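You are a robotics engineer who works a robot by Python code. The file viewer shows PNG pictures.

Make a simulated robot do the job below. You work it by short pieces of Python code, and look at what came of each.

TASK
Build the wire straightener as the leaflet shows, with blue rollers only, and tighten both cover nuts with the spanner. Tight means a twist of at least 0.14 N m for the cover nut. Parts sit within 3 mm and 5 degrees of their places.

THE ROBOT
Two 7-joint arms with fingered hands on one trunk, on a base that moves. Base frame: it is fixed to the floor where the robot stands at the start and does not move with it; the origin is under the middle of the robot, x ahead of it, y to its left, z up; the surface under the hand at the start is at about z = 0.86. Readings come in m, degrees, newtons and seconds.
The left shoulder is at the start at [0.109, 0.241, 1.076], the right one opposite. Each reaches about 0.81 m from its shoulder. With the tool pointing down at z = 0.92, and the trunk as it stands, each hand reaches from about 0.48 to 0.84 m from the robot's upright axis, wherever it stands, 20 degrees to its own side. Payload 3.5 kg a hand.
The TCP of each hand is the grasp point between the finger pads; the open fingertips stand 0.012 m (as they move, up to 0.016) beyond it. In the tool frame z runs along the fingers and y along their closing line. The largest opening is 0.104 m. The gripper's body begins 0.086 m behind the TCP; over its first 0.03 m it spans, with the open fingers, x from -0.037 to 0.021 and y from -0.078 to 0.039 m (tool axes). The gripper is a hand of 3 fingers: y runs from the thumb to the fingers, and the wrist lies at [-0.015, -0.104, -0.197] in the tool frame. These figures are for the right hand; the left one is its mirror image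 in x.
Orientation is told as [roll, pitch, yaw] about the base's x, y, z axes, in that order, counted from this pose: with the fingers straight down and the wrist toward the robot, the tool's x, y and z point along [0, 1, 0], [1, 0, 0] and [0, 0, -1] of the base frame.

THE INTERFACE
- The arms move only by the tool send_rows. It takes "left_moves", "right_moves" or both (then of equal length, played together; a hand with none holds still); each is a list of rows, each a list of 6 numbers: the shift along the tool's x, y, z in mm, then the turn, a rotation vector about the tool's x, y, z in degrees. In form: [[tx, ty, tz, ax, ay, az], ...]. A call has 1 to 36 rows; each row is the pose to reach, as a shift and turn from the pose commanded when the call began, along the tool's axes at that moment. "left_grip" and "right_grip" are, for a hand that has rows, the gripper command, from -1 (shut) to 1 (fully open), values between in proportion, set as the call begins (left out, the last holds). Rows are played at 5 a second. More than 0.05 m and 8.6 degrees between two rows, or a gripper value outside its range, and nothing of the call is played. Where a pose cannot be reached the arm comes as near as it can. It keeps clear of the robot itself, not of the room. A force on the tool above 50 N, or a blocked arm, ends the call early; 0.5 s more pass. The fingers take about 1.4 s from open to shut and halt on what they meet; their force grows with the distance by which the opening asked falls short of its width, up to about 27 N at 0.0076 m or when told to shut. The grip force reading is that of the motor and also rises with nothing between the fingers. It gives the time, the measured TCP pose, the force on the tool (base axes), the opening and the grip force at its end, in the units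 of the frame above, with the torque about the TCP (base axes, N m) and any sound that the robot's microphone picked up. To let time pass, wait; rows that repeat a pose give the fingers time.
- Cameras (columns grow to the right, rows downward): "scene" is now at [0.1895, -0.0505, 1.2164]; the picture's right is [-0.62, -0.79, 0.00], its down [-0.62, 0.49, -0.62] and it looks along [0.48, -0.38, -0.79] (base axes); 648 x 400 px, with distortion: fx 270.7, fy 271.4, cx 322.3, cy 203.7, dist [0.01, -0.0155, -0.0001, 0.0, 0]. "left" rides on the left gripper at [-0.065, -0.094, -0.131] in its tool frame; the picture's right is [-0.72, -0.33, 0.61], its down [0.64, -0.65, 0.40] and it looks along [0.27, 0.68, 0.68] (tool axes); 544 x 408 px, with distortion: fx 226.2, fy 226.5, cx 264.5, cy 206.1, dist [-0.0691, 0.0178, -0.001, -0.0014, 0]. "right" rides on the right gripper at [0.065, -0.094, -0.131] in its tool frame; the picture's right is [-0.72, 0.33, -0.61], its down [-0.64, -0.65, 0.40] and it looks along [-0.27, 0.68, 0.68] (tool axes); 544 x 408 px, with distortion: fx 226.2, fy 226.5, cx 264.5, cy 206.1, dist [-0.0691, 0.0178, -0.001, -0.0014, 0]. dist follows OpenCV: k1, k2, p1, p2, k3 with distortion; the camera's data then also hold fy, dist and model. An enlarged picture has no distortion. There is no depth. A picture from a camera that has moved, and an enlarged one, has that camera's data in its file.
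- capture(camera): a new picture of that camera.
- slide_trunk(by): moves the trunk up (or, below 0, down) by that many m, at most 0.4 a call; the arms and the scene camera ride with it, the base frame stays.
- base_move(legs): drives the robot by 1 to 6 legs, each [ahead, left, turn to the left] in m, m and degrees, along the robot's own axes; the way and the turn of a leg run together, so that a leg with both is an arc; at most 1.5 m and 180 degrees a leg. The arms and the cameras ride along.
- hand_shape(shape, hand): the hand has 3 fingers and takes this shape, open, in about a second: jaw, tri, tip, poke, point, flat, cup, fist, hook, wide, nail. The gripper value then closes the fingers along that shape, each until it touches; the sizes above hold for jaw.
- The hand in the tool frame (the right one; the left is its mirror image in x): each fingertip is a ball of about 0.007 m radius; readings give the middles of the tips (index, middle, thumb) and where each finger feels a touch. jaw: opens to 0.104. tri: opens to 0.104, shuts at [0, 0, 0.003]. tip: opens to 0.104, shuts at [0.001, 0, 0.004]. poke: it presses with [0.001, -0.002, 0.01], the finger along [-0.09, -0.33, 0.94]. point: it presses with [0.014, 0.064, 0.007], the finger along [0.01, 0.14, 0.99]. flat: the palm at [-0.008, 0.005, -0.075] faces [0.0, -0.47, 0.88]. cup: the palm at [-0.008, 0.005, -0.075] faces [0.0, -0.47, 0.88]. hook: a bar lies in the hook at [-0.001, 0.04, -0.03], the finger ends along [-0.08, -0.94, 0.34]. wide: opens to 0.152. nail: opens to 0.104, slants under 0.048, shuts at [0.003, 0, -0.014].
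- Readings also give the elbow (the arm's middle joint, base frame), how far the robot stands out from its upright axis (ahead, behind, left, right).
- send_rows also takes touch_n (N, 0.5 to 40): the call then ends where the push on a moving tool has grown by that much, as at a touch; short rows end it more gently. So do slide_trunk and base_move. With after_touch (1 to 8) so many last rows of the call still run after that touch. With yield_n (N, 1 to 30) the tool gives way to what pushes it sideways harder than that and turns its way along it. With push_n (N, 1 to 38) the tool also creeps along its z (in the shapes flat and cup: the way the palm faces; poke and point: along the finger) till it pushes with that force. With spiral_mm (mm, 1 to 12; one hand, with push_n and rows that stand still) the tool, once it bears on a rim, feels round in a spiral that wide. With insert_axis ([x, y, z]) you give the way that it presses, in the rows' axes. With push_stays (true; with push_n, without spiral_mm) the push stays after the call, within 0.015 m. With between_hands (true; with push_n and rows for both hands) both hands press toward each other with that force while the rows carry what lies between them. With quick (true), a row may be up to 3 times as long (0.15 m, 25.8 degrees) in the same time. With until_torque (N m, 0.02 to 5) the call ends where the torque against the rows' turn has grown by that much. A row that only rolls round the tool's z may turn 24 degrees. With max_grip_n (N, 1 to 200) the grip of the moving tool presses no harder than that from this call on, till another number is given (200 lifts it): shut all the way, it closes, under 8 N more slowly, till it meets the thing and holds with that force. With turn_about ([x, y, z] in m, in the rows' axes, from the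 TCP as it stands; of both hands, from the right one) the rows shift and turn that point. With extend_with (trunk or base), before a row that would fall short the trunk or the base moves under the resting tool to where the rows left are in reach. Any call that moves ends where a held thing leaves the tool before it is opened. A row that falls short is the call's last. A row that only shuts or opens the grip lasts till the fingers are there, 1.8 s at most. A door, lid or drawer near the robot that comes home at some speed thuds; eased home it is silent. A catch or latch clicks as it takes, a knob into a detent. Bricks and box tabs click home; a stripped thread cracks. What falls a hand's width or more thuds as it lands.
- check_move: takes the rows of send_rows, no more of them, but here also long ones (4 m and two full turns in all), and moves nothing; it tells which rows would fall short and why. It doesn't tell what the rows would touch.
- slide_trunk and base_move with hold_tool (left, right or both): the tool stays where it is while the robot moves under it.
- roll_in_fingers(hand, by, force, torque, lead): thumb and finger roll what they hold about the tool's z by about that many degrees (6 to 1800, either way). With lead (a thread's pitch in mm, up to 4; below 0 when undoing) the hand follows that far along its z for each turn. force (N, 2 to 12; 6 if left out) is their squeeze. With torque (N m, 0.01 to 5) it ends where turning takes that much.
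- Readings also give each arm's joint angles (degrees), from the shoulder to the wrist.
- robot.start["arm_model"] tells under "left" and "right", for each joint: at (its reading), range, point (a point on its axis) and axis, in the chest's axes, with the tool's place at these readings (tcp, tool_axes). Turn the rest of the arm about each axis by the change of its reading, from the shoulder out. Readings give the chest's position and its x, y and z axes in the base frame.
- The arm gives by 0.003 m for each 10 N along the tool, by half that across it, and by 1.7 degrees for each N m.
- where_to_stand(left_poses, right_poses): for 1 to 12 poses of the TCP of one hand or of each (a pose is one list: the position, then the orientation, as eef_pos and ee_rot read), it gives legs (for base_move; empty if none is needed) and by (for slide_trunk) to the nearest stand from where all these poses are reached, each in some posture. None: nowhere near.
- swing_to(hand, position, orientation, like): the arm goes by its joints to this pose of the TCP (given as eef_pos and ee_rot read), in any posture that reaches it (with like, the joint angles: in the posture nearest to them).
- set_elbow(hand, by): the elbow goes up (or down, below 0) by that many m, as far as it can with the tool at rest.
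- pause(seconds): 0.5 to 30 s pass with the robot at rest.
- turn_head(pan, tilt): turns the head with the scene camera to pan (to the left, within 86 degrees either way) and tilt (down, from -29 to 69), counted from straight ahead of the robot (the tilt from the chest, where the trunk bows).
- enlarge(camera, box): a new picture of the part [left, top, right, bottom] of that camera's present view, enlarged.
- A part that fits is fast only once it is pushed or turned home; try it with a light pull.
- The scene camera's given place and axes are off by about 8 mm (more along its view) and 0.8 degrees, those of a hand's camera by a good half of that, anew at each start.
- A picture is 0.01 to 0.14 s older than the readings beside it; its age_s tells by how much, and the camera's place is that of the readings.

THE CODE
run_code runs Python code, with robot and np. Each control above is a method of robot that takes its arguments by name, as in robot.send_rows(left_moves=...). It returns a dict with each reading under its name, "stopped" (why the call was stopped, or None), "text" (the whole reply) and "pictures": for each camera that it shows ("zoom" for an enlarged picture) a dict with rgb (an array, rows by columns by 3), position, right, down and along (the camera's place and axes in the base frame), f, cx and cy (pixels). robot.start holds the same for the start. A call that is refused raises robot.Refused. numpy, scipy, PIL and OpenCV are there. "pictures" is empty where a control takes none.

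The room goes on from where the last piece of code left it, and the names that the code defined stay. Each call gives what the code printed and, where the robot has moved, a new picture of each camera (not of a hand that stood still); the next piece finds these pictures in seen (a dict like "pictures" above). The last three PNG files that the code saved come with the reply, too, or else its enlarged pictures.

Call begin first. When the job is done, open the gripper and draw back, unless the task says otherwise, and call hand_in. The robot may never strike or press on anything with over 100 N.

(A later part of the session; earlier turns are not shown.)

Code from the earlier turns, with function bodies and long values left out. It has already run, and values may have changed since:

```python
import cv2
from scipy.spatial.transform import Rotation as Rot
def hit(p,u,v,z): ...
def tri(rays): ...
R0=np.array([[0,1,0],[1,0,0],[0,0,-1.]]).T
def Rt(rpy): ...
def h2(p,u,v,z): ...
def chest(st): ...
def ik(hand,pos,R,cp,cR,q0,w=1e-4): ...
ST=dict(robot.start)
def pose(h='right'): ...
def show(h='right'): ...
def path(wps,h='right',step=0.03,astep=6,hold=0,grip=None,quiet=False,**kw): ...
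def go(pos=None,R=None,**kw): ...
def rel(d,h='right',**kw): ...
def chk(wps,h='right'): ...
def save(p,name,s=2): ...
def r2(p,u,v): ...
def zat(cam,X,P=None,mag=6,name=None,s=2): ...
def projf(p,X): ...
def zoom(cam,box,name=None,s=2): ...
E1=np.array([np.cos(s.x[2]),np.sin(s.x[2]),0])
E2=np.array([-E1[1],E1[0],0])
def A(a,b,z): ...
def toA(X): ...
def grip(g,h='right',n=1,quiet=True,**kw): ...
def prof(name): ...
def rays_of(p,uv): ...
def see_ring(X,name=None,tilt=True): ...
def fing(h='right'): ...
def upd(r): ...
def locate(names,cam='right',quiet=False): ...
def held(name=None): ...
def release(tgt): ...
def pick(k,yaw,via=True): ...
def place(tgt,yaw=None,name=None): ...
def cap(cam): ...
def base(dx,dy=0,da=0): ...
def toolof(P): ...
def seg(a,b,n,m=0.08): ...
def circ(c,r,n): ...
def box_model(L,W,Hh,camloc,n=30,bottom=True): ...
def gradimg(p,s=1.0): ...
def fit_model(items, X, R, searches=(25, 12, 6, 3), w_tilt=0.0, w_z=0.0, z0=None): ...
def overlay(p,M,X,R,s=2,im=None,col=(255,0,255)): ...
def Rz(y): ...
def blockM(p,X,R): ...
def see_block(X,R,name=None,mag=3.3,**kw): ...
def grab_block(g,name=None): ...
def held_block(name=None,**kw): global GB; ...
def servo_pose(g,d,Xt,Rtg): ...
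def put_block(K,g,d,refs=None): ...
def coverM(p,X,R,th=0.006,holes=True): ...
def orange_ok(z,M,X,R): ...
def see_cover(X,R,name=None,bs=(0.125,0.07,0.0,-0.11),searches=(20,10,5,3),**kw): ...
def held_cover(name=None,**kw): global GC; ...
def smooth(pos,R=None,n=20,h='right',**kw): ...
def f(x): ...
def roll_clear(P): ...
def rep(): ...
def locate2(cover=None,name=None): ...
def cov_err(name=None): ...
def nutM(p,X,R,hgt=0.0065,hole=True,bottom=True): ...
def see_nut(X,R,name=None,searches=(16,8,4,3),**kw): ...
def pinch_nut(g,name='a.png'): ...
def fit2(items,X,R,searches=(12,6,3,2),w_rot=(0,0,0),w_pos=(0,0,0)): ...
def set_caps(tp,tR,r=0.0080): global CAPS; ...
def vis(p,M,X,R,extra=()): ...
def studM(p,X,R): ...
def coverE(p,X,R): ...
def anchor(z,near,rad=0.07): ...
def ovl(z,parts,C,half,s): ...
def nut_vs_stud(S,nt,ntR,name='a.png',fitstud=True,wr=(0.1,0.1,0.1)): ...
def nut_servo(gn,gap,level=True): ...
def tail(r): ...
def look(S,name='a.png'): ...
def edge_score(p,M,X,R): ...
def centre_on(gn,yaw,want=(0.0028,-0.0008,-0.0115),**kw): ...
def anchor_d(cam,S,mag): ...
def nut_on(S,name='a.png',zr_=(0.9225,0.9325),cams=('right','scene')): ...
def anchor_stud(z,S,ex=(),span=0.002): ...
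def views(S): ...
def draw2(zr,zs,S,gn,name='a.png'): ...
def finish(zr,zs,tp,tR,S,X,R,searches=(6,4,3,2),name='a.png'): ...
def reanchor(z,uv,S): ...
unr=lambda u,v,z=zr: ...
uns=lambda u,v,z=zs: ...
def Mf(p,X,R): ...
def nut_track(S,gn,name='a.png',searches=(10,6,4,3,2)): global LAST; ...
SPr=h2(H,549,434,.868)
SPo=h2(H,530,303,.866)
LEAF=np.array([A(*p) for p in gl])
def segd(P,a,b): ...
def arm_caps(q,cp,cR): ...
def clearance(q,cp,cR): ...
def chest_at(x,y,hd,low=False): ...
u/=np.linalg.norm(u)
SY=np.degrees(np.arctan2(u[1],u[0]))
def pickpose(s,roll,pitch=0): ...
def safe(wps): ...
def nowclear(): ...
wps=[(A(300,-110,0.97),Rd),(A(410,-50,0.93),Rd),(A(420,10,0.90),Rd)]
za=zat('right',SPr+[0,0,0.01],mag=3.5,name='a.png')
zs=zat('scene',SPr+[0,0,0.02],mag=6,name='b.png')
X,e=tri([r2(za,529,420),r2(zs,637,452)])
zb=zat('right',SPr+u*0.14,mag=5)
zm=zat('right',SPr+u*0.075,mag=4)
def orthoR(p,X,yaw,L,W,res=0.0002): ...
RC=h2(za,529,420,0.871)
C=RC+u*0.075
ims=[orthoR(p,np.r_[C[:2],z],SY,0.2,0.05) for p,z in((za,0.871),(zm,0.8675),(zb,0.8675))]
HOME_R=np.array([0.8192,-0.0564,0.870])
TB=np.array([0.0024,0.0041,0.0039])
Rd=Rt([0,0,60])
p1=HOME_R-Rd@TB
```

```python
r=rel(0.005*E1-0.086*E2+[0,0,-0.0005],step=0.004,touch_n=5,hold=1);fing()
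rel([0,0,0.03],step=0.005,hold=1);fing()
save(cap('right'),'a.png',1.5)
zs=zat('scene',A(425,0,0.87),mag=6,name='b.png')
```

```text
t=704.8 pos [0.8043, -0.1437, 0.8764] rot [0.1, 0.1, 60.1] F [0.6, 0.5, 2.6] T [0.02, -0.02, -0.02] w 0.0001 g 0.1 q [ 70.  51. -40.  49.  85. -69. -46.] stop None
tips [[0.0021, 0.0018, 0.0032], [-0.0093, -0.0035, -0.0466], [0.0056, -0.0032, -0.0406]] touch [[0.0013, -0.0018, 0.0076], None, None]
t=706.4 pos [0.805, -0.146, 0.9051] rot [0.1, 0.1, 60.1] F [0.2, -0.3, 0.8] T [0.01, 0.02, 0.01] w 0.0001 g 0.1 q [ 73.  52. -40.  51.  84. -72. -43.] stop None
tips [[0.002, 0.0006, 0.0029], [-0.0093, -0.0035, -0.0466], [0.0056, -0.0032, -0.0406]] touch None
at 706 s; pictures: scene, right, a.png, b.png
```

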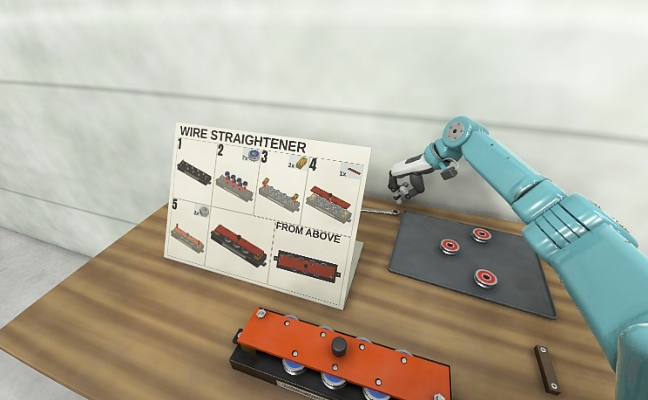

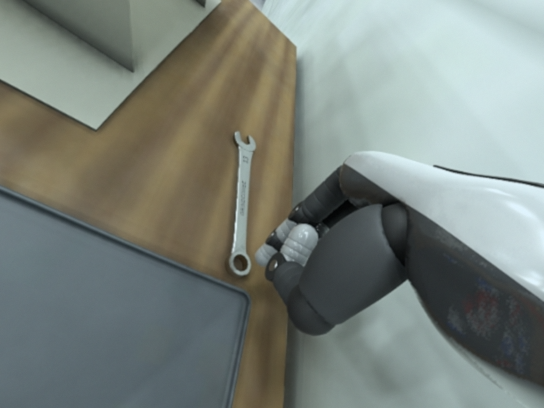

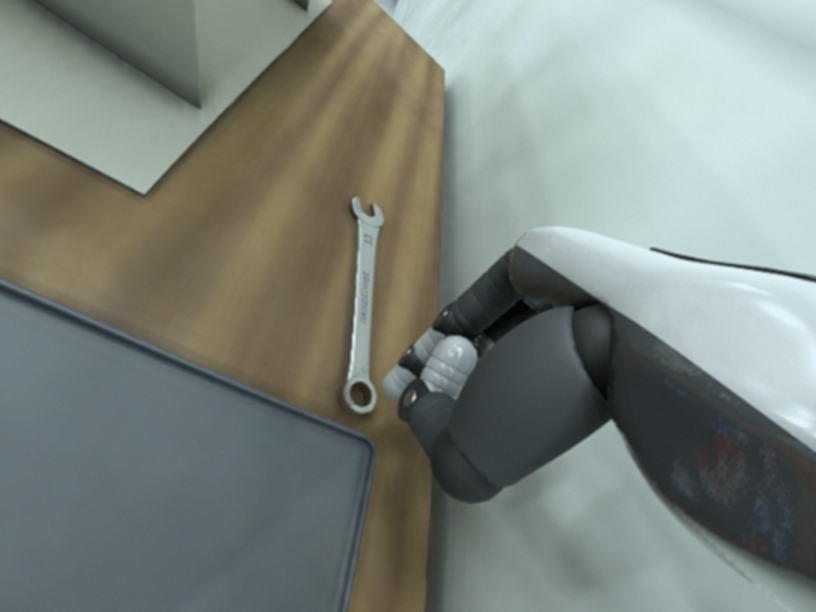

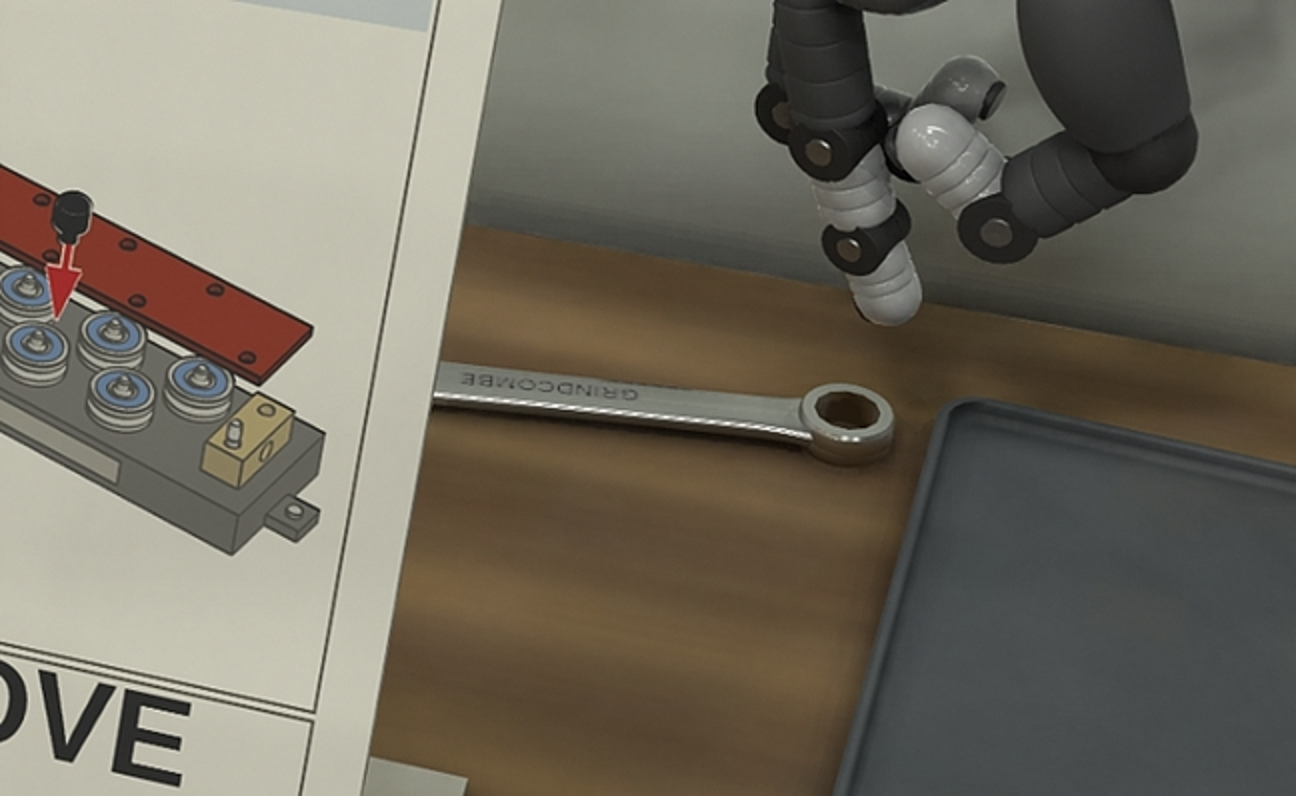

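```python
H=cap('right')
RC=hit(H,240,263,0.870);HC=hit(H,246,140,0.868);u=(HC-RC)*[1,1,0];u/=np.linalg.norm(u);SY=np.degrees(np.arctan2(u[1],u[0]));print(RC,HC,SY)
za=zat('right',RC+u*0.012,H,mag=6,name='a.png');zm=zat('right',RC+u*0.07,H,mag=4);zb=zat('right',RC+u*0.14,H,mag=6,name='b.png')
C=RC+u*0.075
ims=[orthoR(p,np.r_[C[:2],z],SY,0.2,0.05) for p,z in((za,0.870),(zm,0.867),(zb,0.868),(zs,0.870),(zs,0.867))]
for im in ims:
    for i in range(0,1000,50): cv2.line(im,(i+25,122),(i+25,128),(255,0,0),1)
save(np.vstack(ims),'c.png',1.0)
```

```text
[ 0.803  -0.1409  0.87  ] [0.8186 0.007  0.868 ] 83.9819818284948
at 706 s; pictures: a.png, b.png, c.png
```

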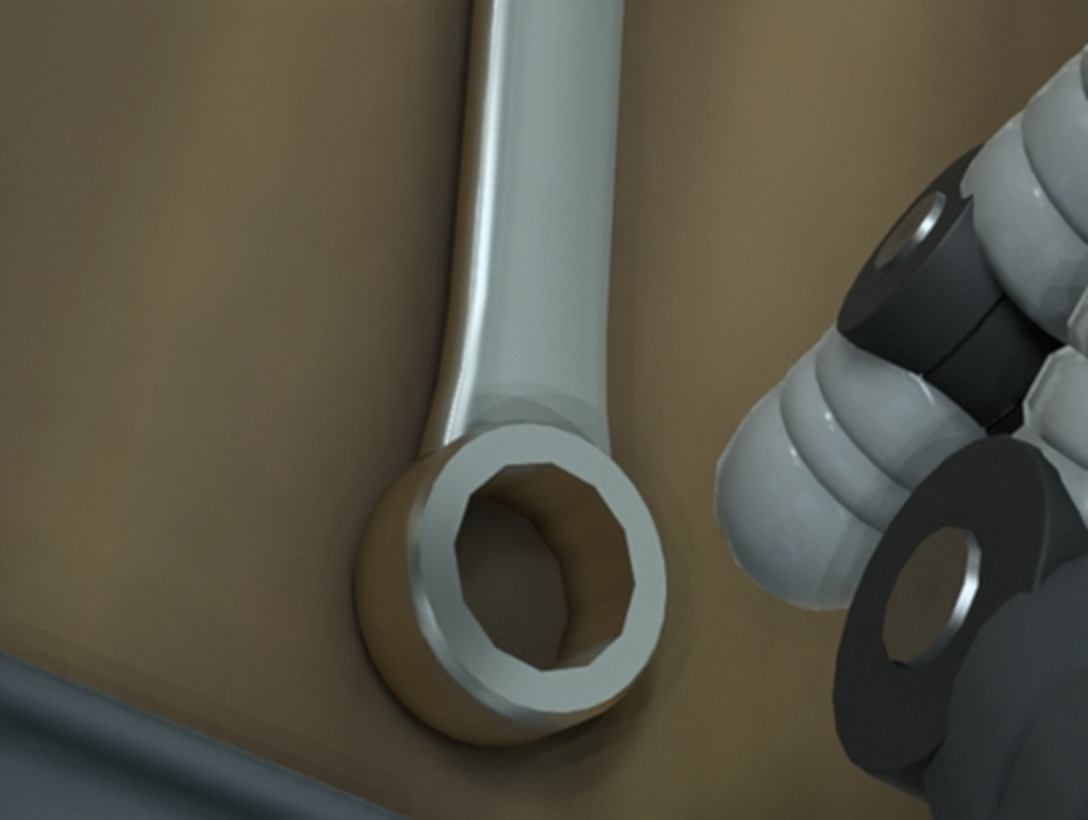

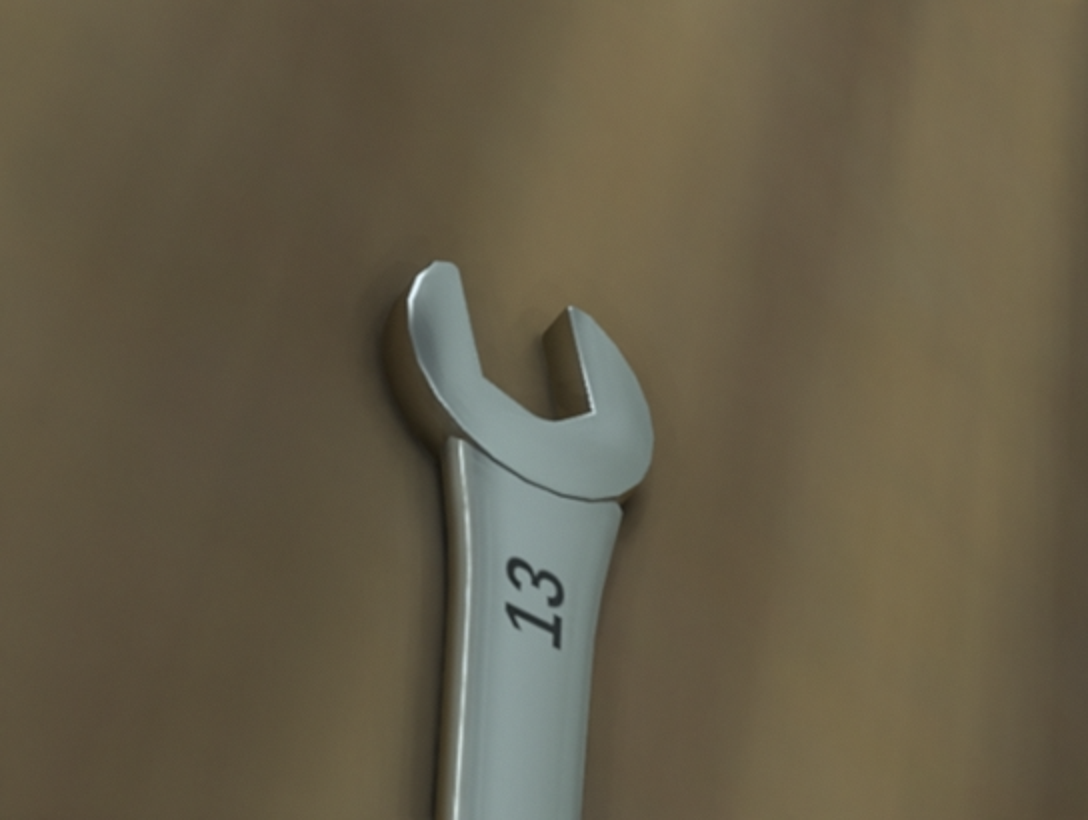

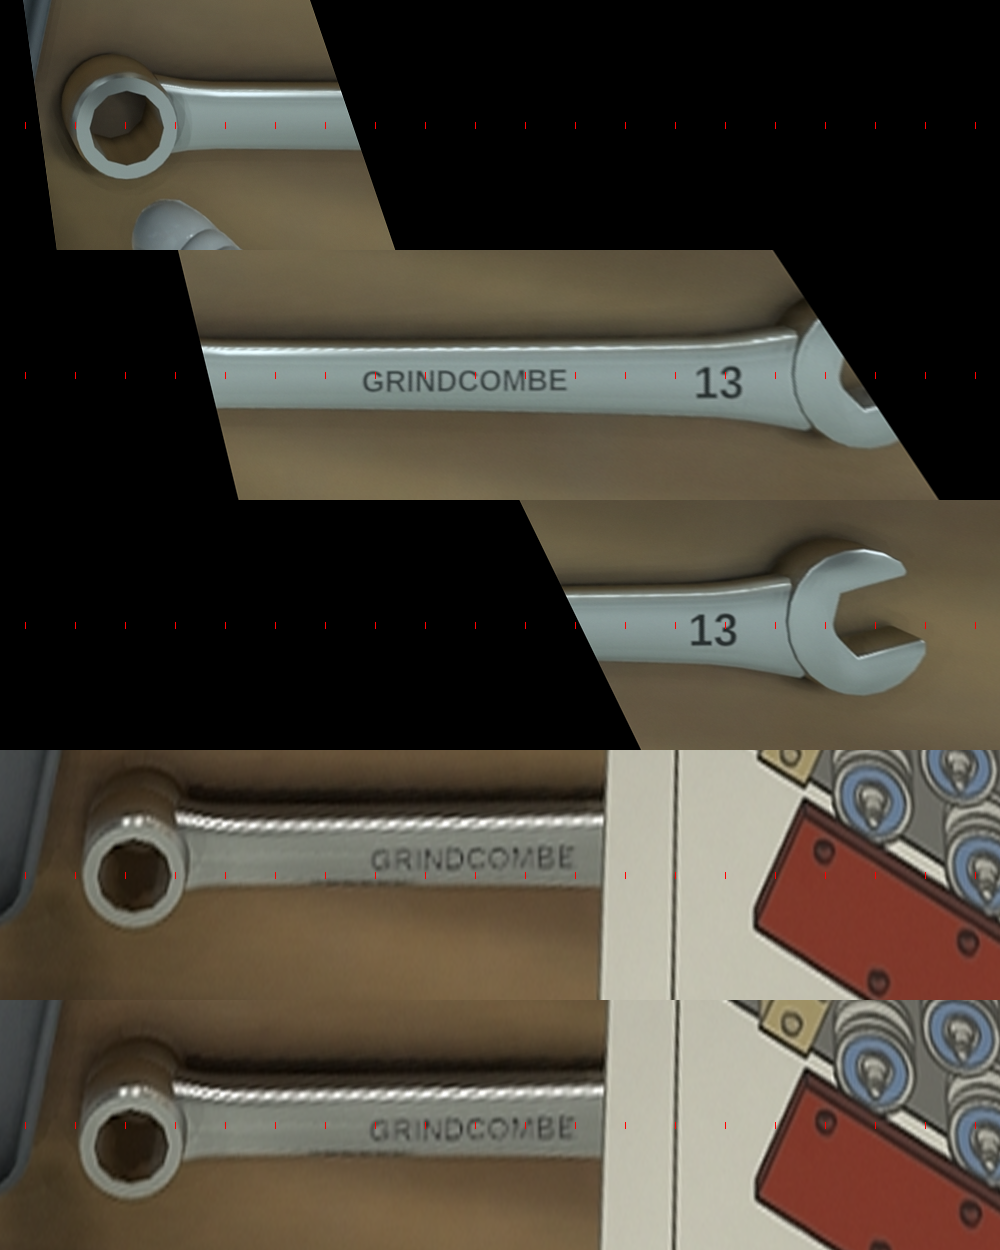

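```python
SY=83.6;u=Rz(SY)[:,0];vv=Rz(SY)[:,1]
RC0=RC-Rz(84)[:,1]*0.0006
COM=RC0+u*0.0805;COM[2]=0.8615;print(COM,toA(COM))
cp,cR=chest(ST);qn=np.array(ST['right_joint angles'])
for roll in(0,4,8,12):
  for pitch in(0,4):
    R=Rz(SY-90)@Rot.from_euler('xy',[roll,pitch],degrees=True).as_matrix()@R0; out=[]
    for dz in(0,0.02,0.04):
        p=COM+[0,0,dz]-R@np.array([0.0025,0,-0.006])
        q,e,m=ik('right',p,R,cp,cR,qn); cl={k:round((segd(LEAF,a,b)-r)*1e3) for k,(a,b,r) in arm_caps(q,cp,cR).items() if k in('fore','wrist','cam')}; out.append(cl)
    print(roll,pitch,out,q.round(),'finger a',toA(p+R@[-0.012,0.06,-0.03])[0].round())
```

```text
[ 0.8126 -0.061   0.8615] [425.4647  34.022    0.8615]
0 0 [{'fore': 43, 'wrist': 38, 'cam': 16}, {'fore': 34, 'wrist': 28, 'cam': 18}, {'fore': 25, 'wrist': 18, 'cam': 20}] [ 84.  46. -70.  70.  45. -74.  62.] finger a 487.0
0 4 [{'fore': 47, 'wrist': 46, 'cam': 26}, {'fore': 39, 'wrist': 35, 'cam': 28}, {'fore': 31, 'wrist': 28, 'cam': 31}] [ 85.  44. -70.  65.  49. -75.  58.] finger a 488.0
4 0 [{'fore': 51, 'wrist': 43, 'cam': 21}, {'fore': 42, 'wrist': 33, 'cam': 23}, {'fore': 33, 'wrist': 24, 'cam': 26}] [ 82.  48. -68.  72.  46. -71.  63.] finger a 487.0
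4 4 [{'fore': 56, 'wrist': 50, 'cam': 31}, {'fore': 48, 'wrist': 40, 'cam': 33}, {'fore': 40, 'wrist': 33, 'cam': 36}] [ 84.  46. -68.  67.  50. -72.  59.] finger a 488.0
8 0 [{'fore': 60, 'wrist': 50, 'cam': 28}, {'fore': 51, 'wrist': 41, 'cam': 30}, {'fore': 42, 'wrist': 32, 'cam': 32}] [ 82.  51. -70.  73.  48. -67.  65.] finger a 487.0
8 4 [{'fore': 65, 'wrist': 57, 'cam': 37}, {'fore': 56, 'wrist': 47, 'cam': 39}, {'fore': 49, 'wrist': 39, 'cam': 41}] [ 82.  48. -66.  69.  51. -70.  60.] finger a 489.0
12 0 [{'fore': 69, 'wrist': 59, 'cam': 36}, {'fore': 60, 'wrist': 50, 'cam': 38}, {'fore': 51, 'wrist': 41, 'cam': 40}] [ 79.  52. -65.  75.  49. -65.  65.] finger a 487.0
12 4 [{'fore': 74, 'wrist': 65, 'cam': 44}, {'fore': 65, 'wrist': 55, 'cam': 46}, {'fore': 58, 'wrist': 48, 'cam': 49}] [ 78.  50. -61.  70.  51. -68.  60.] finger a 489.0
at 706 s; pictures: none, as the robot has not moved
```

```python
import inspect
show('right')
print({k:(v if not isinstance(v,(dict,str)) else '...') for k,v in ST.items()})
p=cap('scene'); save(p,'s.png',2)
p=cap('right'); save(p,'r.png',2)
```

```text
t=706.4 pos [0.805, -0.146, 0.9051] rot [0.1, 0.1, 60.1] F [0.2, -0.3, 0.8] T [0.01, 0.02, 0.01] w 0.0001 g 0.1 q [ 73.  52. -40.  51.  84. -72. -43.] stop None
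{'stopped': None, 'text': '...', 'time': 706.4, 'left_eef_pos': [0.0748, 0.4507, 1.0395], 'left_ee_rot': [-0.4, 0.3, -54.7], 'left_ft_force': [-0.2, 0.0, 0.0], 'left_wrist_torque': [-0.01, 0.0, -0.01], 'left_width': 0.1037, 'left_gripper_force': 0.0, 'left_shape': '...', 'left_fingertips': [[-0.0058, 0.058, 0.0027], [0.0109, 0.0586, 0.0041], [0.0002, -0.0594, 0.0026]], 'left_joint angles': [69.3, 111.4, -48.7, 117.4, 140.6, -85.1, -73.8], 'left_elbow': [-0.2237, 0.4258, 1.2023], 'right_eef_pos': [0.805, -0.146, 0.9051], 'right_ee_rot': [0.1, 0.1, 60.1], 'right_ft_force': [0.2, -0.3, 0.8], 'right_wrist_torque': [0.01, 0.02, 0.01], 'right_width': 0.0001, 'right_gripper_force': 0.1, 'right_shape': '...', 'right_fingertips': [[0.002, 0.0006, 0.0029], [-0.0093, -0.0035, -0.0466], [0.0056, -0.0032, -0.0406]], 'right_joint angles': [73.0, 52.2, -39.5, 51.0, 83.9, -72.4, -43.2], 'right_elbow': [0.4965, -0.3091, 1.0692], 'trunk travel left (down, up)': [-0.238, 0.516], 'robot x, y, heading': [0.0228, -0.042, 30.1], 'stands out': [0.668, 0.24, 0.594, 0.6], 'chest position': [0.0825, -0.0086, 1.1445], 'chest axes': [[0.8506, 0.4935, -0.1816], [-0.5019, 0.8649, 0.0], [0.157, 0.0911, 0.9834]], 'head pan, tilt': [-25.0, 34.9], 'pictures': '...', 'arm_model': '...', 'the left hand was carried 0.03 m aside': '...', "left joints allow a turn about the tool's z of": [40.0, -80.0], "right joints allow a turn about the tool's z of": [140.0, -10.0], 'left_mean force': [0.25, -0.25, 0.07], 'right_mean force': [0.32, 0.43, 0.08], 'taken': '...', 'stopped in row 13 (right hand)': '...', 'stopped in row 4 (right hand)': '...', 'stopped in row 21 (right hand)': '...', 'stopped in row 26 (right hand)': '...', 'stopped in row 9 (right hand)': '...', 'fingers rolled': 553.0, 'strokes': 13, 'stopped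 in row 16 (right hand)': '...'}
at 706 s; pictures: s.png, r.png
```

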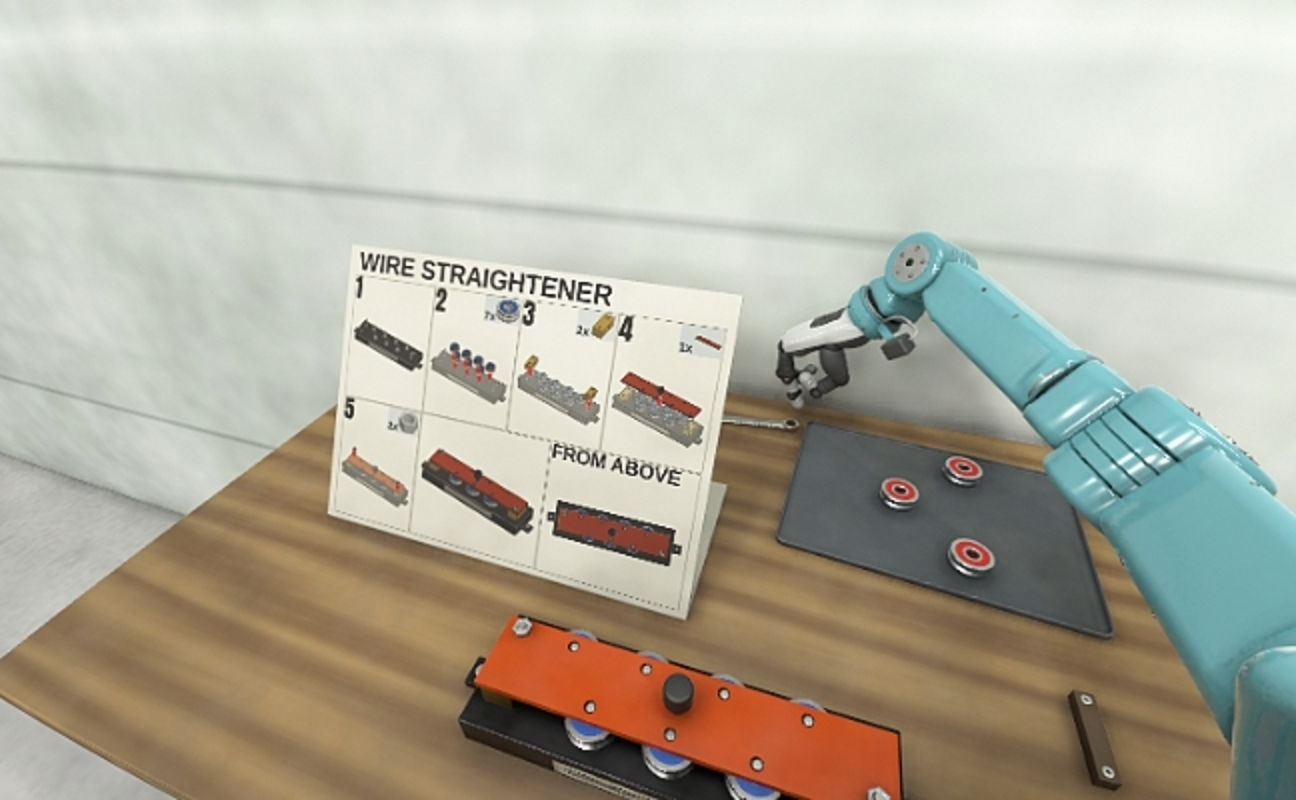

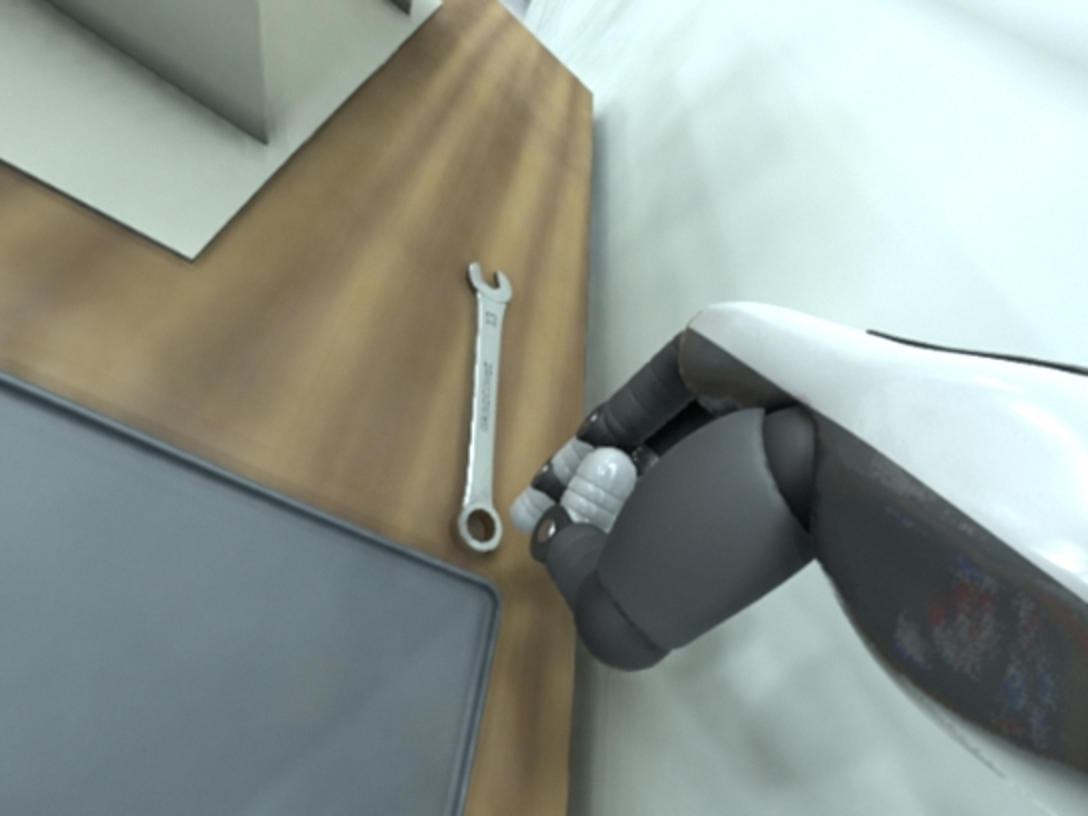

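```python
from scipy.spatial.transform import Rotation as Rot
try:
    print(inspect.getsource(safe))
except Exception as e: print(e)
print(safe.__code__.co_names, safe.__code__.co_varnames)
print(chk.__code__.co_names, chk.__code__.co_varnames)
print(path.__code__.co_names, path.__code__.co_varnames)
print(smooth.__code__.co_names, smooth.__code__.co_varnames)
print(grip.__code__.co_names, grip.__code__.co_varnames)
print(COM,SY,RC0)
def Rp(roll,pitch,yaw): return Rz(yaw)@Rot.from_euler('xy',[roll,pitch],degrees=True).as_matrix()@R0
Rpick=Rp(0,0,SY-90)
W1=[(A(370,-90,0.95),Rt([0,0,40])),(A(350,-80,0.95),Rt([0,0,SY-90]))]
print(chk(W1)); print(safe(W1))
W2=W1+[(A(425,-40,0.90),Rpick),(np.array([COM[0],COM[1],0.885]),Rpick),(np.array([COM[0],COM[1],0.856]),Rpick)]
print(chk(W2)); print(safe(W2))
```

```text
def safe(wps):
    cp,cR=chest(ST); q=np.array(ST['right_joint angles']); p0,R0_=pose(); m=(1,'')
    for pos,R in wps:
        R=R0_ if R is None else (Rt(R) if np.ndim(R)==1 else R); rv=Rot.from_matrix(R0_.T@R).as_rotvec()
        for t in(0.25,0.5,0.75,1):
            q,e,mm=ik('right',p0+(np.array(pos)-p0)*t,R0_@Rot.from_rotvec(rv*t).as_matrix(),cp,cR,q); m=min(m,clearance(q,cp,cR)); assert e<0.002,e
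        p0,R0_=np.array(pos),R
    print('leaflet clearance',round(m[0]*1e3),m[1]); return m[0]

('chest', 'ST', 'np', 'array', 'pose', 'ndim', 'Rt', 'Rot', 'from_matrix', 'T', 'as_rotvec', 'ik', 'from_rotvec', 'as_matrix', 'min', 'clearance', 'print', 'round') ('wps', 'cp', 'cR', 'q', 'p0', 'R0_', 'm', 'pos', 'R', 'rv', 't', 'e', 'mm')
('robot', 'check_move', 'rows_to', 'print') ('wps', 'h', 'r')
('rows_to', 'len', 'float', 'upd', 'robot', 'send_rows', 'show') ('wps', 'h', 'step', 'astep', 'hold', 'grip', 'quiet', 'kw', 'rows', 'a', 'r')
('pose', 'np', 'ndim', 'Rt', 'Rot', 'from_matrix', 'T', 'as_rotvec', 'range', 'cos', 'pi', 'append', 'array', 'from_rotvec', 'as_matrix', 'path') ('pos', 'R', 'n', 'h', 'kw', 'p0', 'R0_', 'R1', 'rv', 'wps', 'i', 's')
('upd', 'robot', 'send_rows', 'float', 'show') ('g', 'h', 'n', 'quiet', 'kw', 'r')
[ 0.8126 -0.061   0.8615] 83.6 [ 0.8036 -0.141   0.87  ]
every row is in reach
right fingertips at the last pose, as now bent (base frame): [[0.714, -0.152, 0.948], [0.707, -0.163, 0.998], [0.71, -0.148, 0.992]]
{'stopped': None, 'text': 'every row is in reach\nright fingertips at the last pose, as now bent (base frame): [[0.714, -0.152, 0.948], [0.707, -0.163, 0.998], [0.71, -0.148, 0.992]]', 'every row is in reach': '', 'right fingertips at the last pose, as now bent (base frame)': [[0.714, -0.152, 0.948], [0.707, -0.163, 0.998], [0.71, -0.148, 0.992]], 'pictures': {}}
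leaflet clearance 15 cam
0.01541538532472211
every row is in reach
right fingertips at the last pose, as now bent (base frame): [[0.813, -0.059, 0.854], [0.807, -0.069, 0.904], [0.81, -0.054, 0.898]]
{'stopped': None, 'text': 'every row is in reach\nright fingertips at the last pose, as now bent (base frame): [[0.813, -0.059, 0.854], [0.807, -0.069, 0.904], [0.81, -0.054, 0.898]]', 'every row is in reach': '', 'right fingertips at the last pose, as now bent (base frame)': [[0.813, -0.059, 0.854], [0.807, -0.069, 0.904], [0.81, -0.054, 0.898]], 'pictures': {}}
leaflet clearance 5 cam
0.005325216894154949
at 706 s; pictures: scene
```

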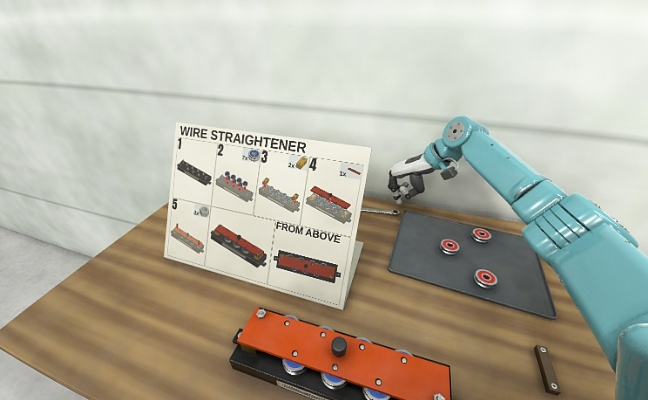

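```python
cp,cR=chest(ST); q0=np.array(ST['right_joint angles'])
for roll,pitch in [(0,0),(4,0),(8,0),(12,0),(8,2),(8,4),(12,2)]:
    out=[]
    for (a,b,z) in [(425,34,0.856),(425,34,0.875),(425,0,0.875),(425,-40,0.875),(425,-80,0.88),(425,-120,0.90),(400,-130,0.95),(370,-130,0.95)]:
        q,e,mm=ik('right',A(a,b,z),Rp(roll,pitch,SY-90),cp,cR,q0)
        c=clearance(q,cp,cR); out.append('%d%s'%(round(c[0]*1e3),c[1][0])+('!' if e>0.002 else ''))
    print(roll,pitch,out)
```

```text
0 0 ['14c', '17c', '34c', '61c', '68c', '84c', '68c', '64c']
4 0 ['20c', '22c', '43c', '61c', '72c', '91c', '78c', '74c']
8 0 ['27c', '29c', '53c', '62c', '77c', '99c', '88c', '85c']
12 0 ['35c', '37c', '59c', '65c', '84c', '108c', '99c', '96c']
8 2 ['31c', '33c', '56c', '65c', '79c', '100c', '89c', '85c']
8 4 ['36c', '38c', '59c', '67c', '81c', '101c', '89c', '84c']
12 2 ['39c', '41c', '61c', '68c', '86c', '109c', '99c', '96c']
at 706 s; pictures: none, as the robot has not moved
```

```python
Rpick=Rp(3,0,SY-90)
W1=[(A(385,-100,0.94),Rt([0,0,45])),(A(350,-130,0.95),Rpick)]
chk(W1); safe(W1)
path(W1)
r=upd(robot.hand_shape(shape='nail',hand='right'))
grip(-0.54,n=6,max_grip_n=5); show(); fing()
```

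```text
every row is in reach
right fingertips at the last pose, as now bent (base frame): [[0.702, -0.201, 0.948], [0.696, -0.214, 0.997], [0.698, -0.199, 0.992]]
leaflet clearance 73 cam
t=709.3 pos [0.7008, -0.2026, 0.9511] rot [2.9, 0.1, -6.6] F [1.1, -0.4, -0.1] T [0.0, 0.0, -0.01] w 0.0001 g 0.1 q [ 52.  81. -36. 112.  54. -79.  65.] stop None
t=713.1 pos [0.701, -0.2024, 0.9509] rot [2.9, 0.1, -6.3] F [-0.9, 0.1, 0.1] T [-0.04, 0.0, 0.01] w 0.0246 g 0.0 q [ 52.  81. -36. 111.  54. -79.  65.] stop None
tips [[0.0021, 0.0182, -0.0131], [-0.0093, -0.0035, -0.0466], [0.0018, -0.02, -0.0152]] touch None
at 713 s; pictures: scene, right
```

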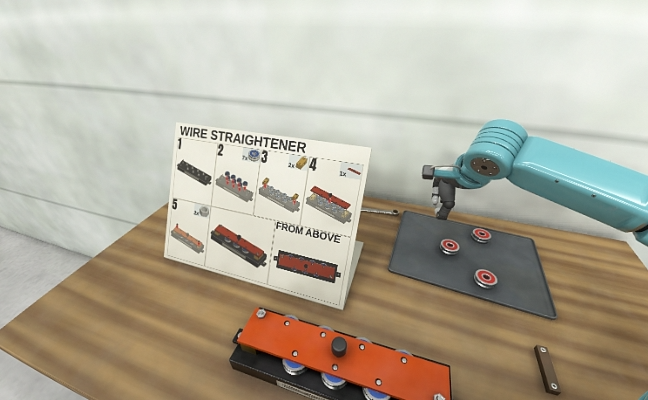

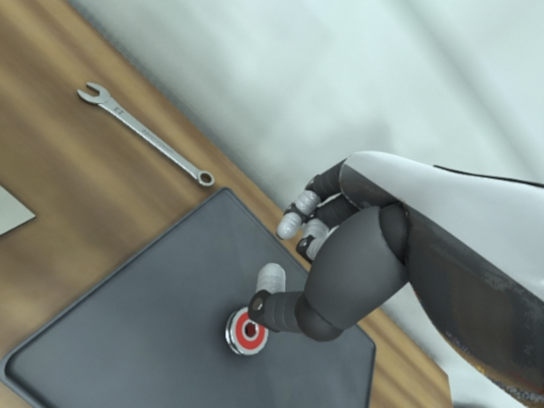

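```python
u=np.array([np.cos(np.radians(SY)),np.sin(np.radians(SY)),0]); v=np.array([u[1],-u[0],0])
NP=np.array([0.002,-0.001,-0.006])  # nail midpoint in the tool frame
def tcp_for(X,R): return np.array(X)-R@NP
Xc=np.array([COM[0],COM[1],0.8615])
P1=tcp_for(Xc-0.09*u+[0,0,0.035],Rpick)
W=[(A(390,-110,0.92),Rpick),(P1,Rpick)]
chk(W); safe(W)
path(W,touch_n=4,step=0.015)
p=cap('right'); save(p,'r.png',2)
```

```text
every row is in reach
right fingertips at the last pose, as now bent (base frame): [[0.822, -0.154, 0.905], [0.798, -0.164, 0.937], [0.784, -0.149, 0.905]]
leaflet clearance 54 cam
t=718.9 pos [0.805, -0.1525, 0.891] rot [2.9, -0.2, -6.4] F [-0.3, 0.1, 0.1] T [0.01, 0.01, -0.01] w 0.0246 g 0.0 q [ 64.  57. -44.  81.  42. -74.  52.] stop None
at 719 s; pictures: scene, right, r.png
```

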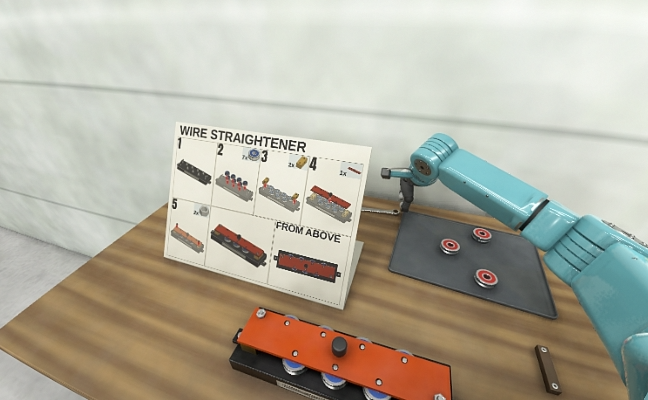

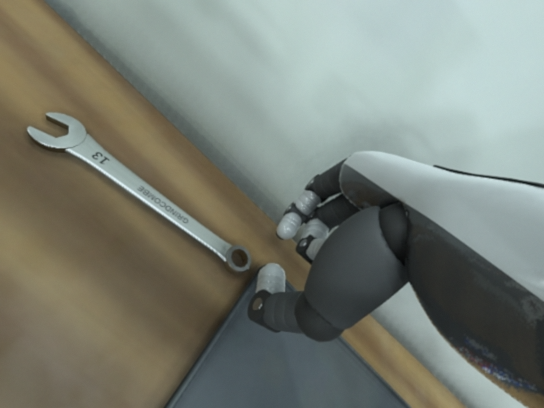

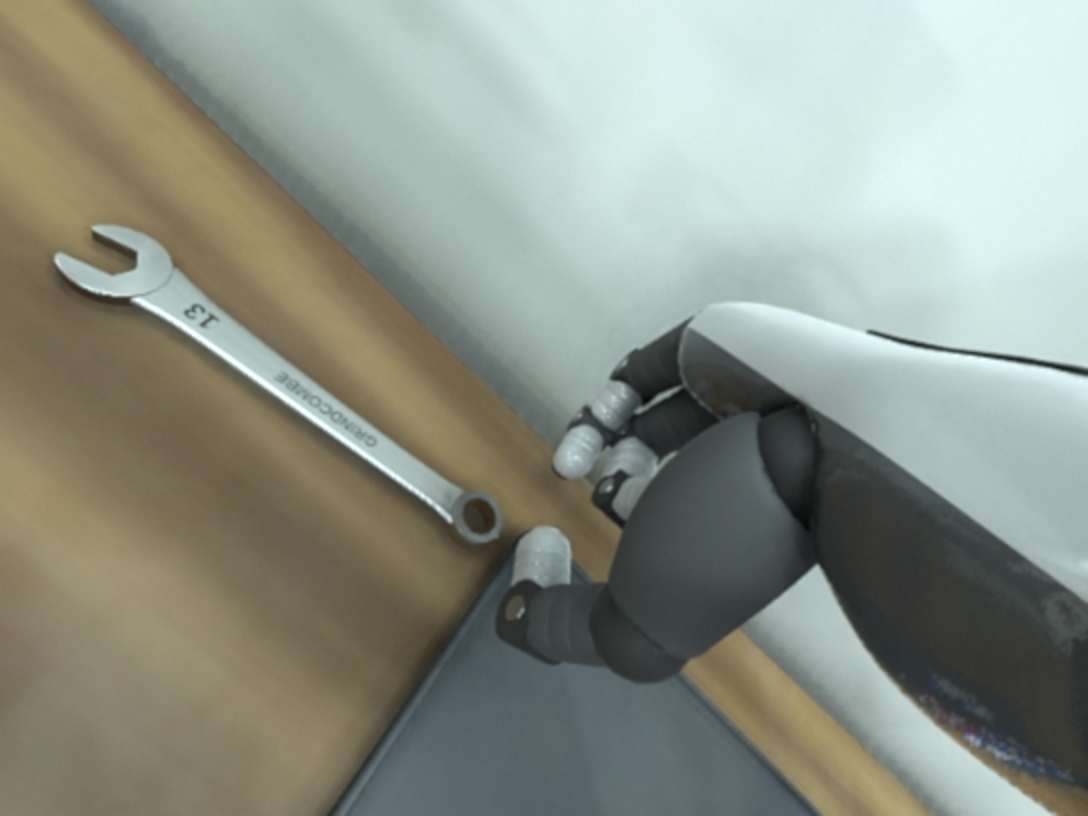

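```python
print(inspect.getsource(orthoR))
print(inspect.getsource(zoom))
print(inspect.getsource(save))
pz=zoom('right',[10,90,290,300],'z.png')
im=orthoR(pz,np.array([COM[0],COM[1],0.8675]),SY,0.2,0.05,res=0.00015)
print(type(im), getattr(im,'shape',None))
```

```text
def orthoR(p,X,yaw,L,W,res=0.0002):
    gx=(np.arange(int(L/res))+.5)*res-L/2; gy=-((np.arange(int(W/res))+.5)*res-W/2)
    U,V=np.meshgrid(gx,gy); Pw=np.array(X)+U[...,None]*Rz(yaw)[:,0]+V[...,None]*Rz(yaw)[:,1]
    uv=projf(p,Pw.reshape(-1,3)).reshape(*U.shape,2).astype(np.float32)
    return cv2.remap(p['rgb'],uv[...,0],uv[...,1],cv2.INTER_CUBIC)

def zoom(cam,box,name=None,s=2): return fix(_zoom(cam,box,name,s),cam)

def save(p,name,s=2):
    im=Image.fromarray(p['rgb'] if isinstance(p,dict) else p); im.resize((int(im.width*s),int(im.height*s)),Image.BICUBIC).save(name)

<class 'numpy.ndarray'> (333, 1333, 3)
at 719 s; pictures: z.png
```

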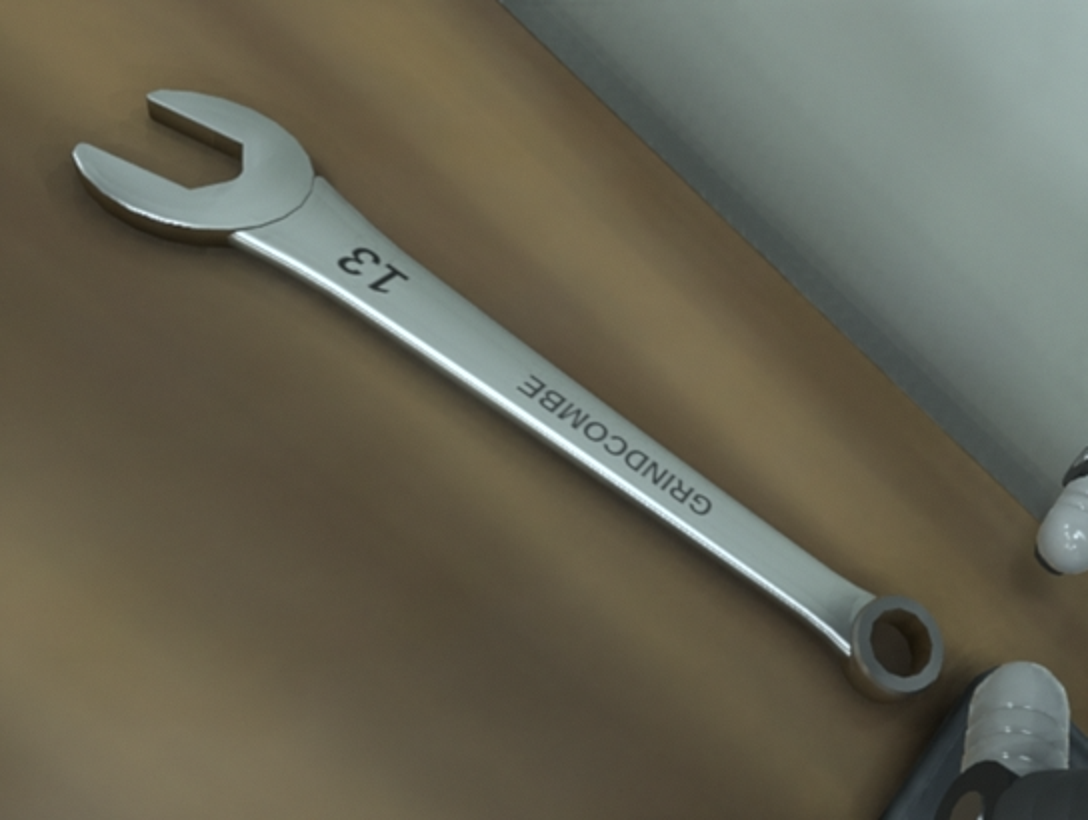

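```python
import cv2
from PIL import Image
def marks(im,L,W,res):
    im=im.copy(); H,Wd=im.shape[:2]
    for x in np.arange(-L/2,L/2+1e-9,0.01):
        c=int(round((x+L/2)/res)); cv2.line(im,(c,0),(c,8),(255,255,0),1); cv2.putText(im,'%d'%round(x*1e3),(c-8,20),0,0.35,(255,255,0),1)
    cv2.line(im,(0,H//2),(Wd,H//2),(255,0,0),1); cv2.line(im,(Wd//2,0),(Wd//2,H),(255,0,0),1)
    return im
ims=[marks(orthoR(pz,np.array([COM[0],COM[1],z]),SY,0.2,0.05,res=0.00015),0.2,0.05,0.00015) for z in (0.8665,0.868,0.870)]
save(np.vstack(ims),'o.png',1)
```

```text
at 719 s; pictures: o.png
```

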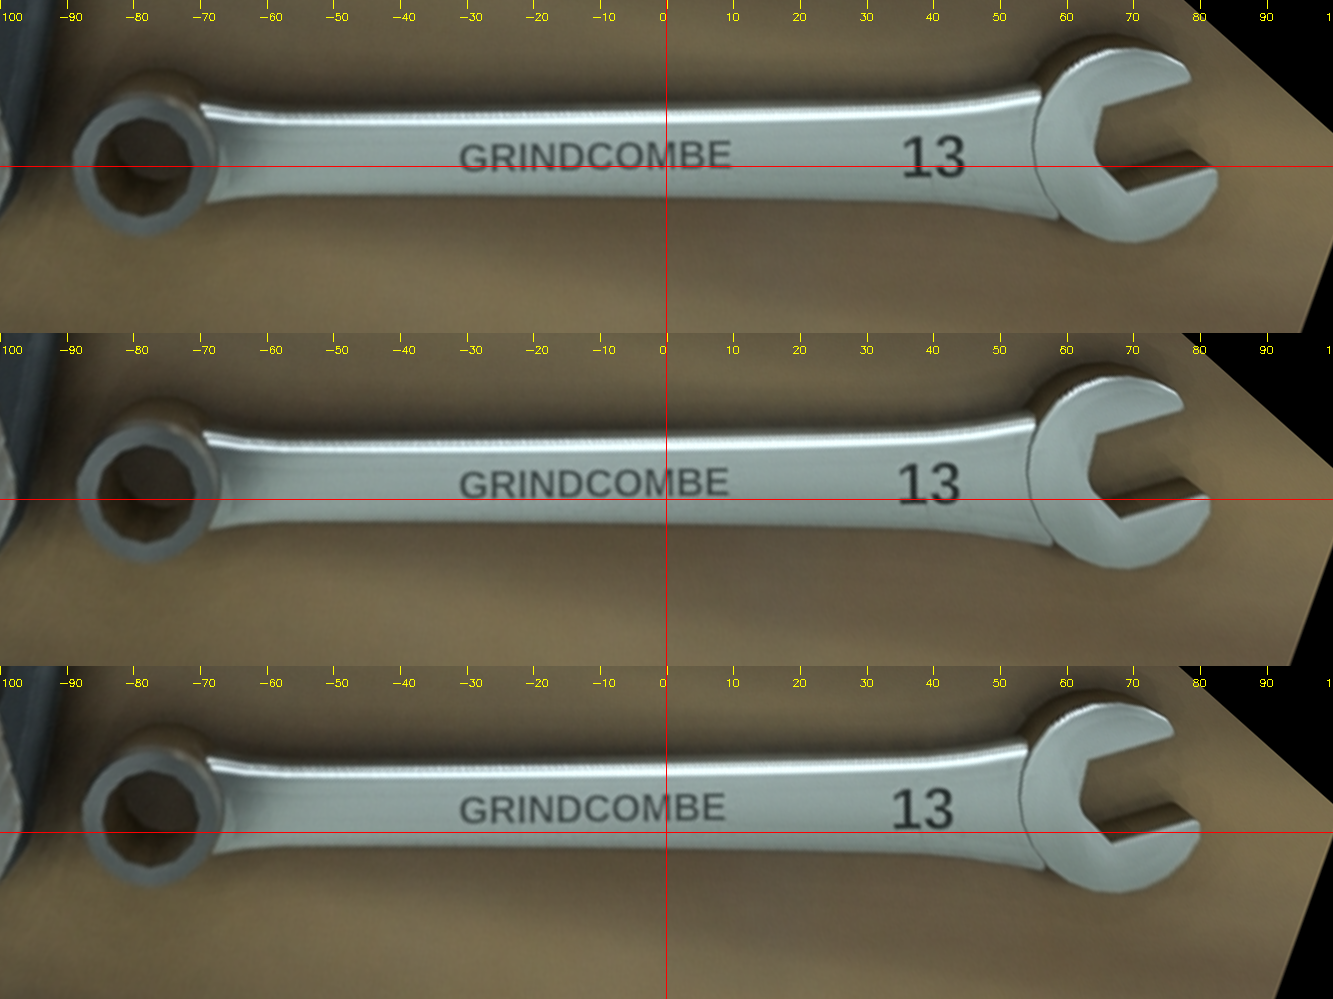

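```python
Xc=np.array([COM[0],COM[1],0.8615])+0.002*u-0.0015*v
P2=tcp_for(Xc+[0,0,0.018],Rpick)
W=[(tcp_for(Xc-0.05*u+[0,0,0.022],Rpick),Rpick),(P2,Rpick)]
chk(W); safe(W)
path(W,touch_n=3,step=0.01)
p=cap('right'); save(p,'r.png',2)
pz=zoom('right',[100,110,380,320],'z.png')
ims=[marks(orthoR(pz,np.array([Xc[0],Xc[1],z]),SY,0.2,0.05,res=0.00015),0.2,0.05,0.00015) for z in (0.8665,0.868)]
save(np.vstack(ims),'o.png',1)
zoom('scene',[330,130,470,230],'s.png');
```

```text
every row is in reach
right fingertips at the last pose, as now bent (base frame): [[0.83, -0.062, 0.887], [0.805, -0.072, 0.92], [0.791, -0.057, 0.888]]
leaflet clearance 20 cam
t=723.1 pos [0.8096, -0.0614, 0.8737] rot [2.9, -0.2, -6.4] F [0.5, -0.1, 0.4] T [-0.04, 0.0, -0.02] w 0.0246 g 0.1 q [ 69.  42. -47.  72.  33. -76.  56.] stop None
at 723 s; pictures: scene, right, z.png, o.png, s.png
```

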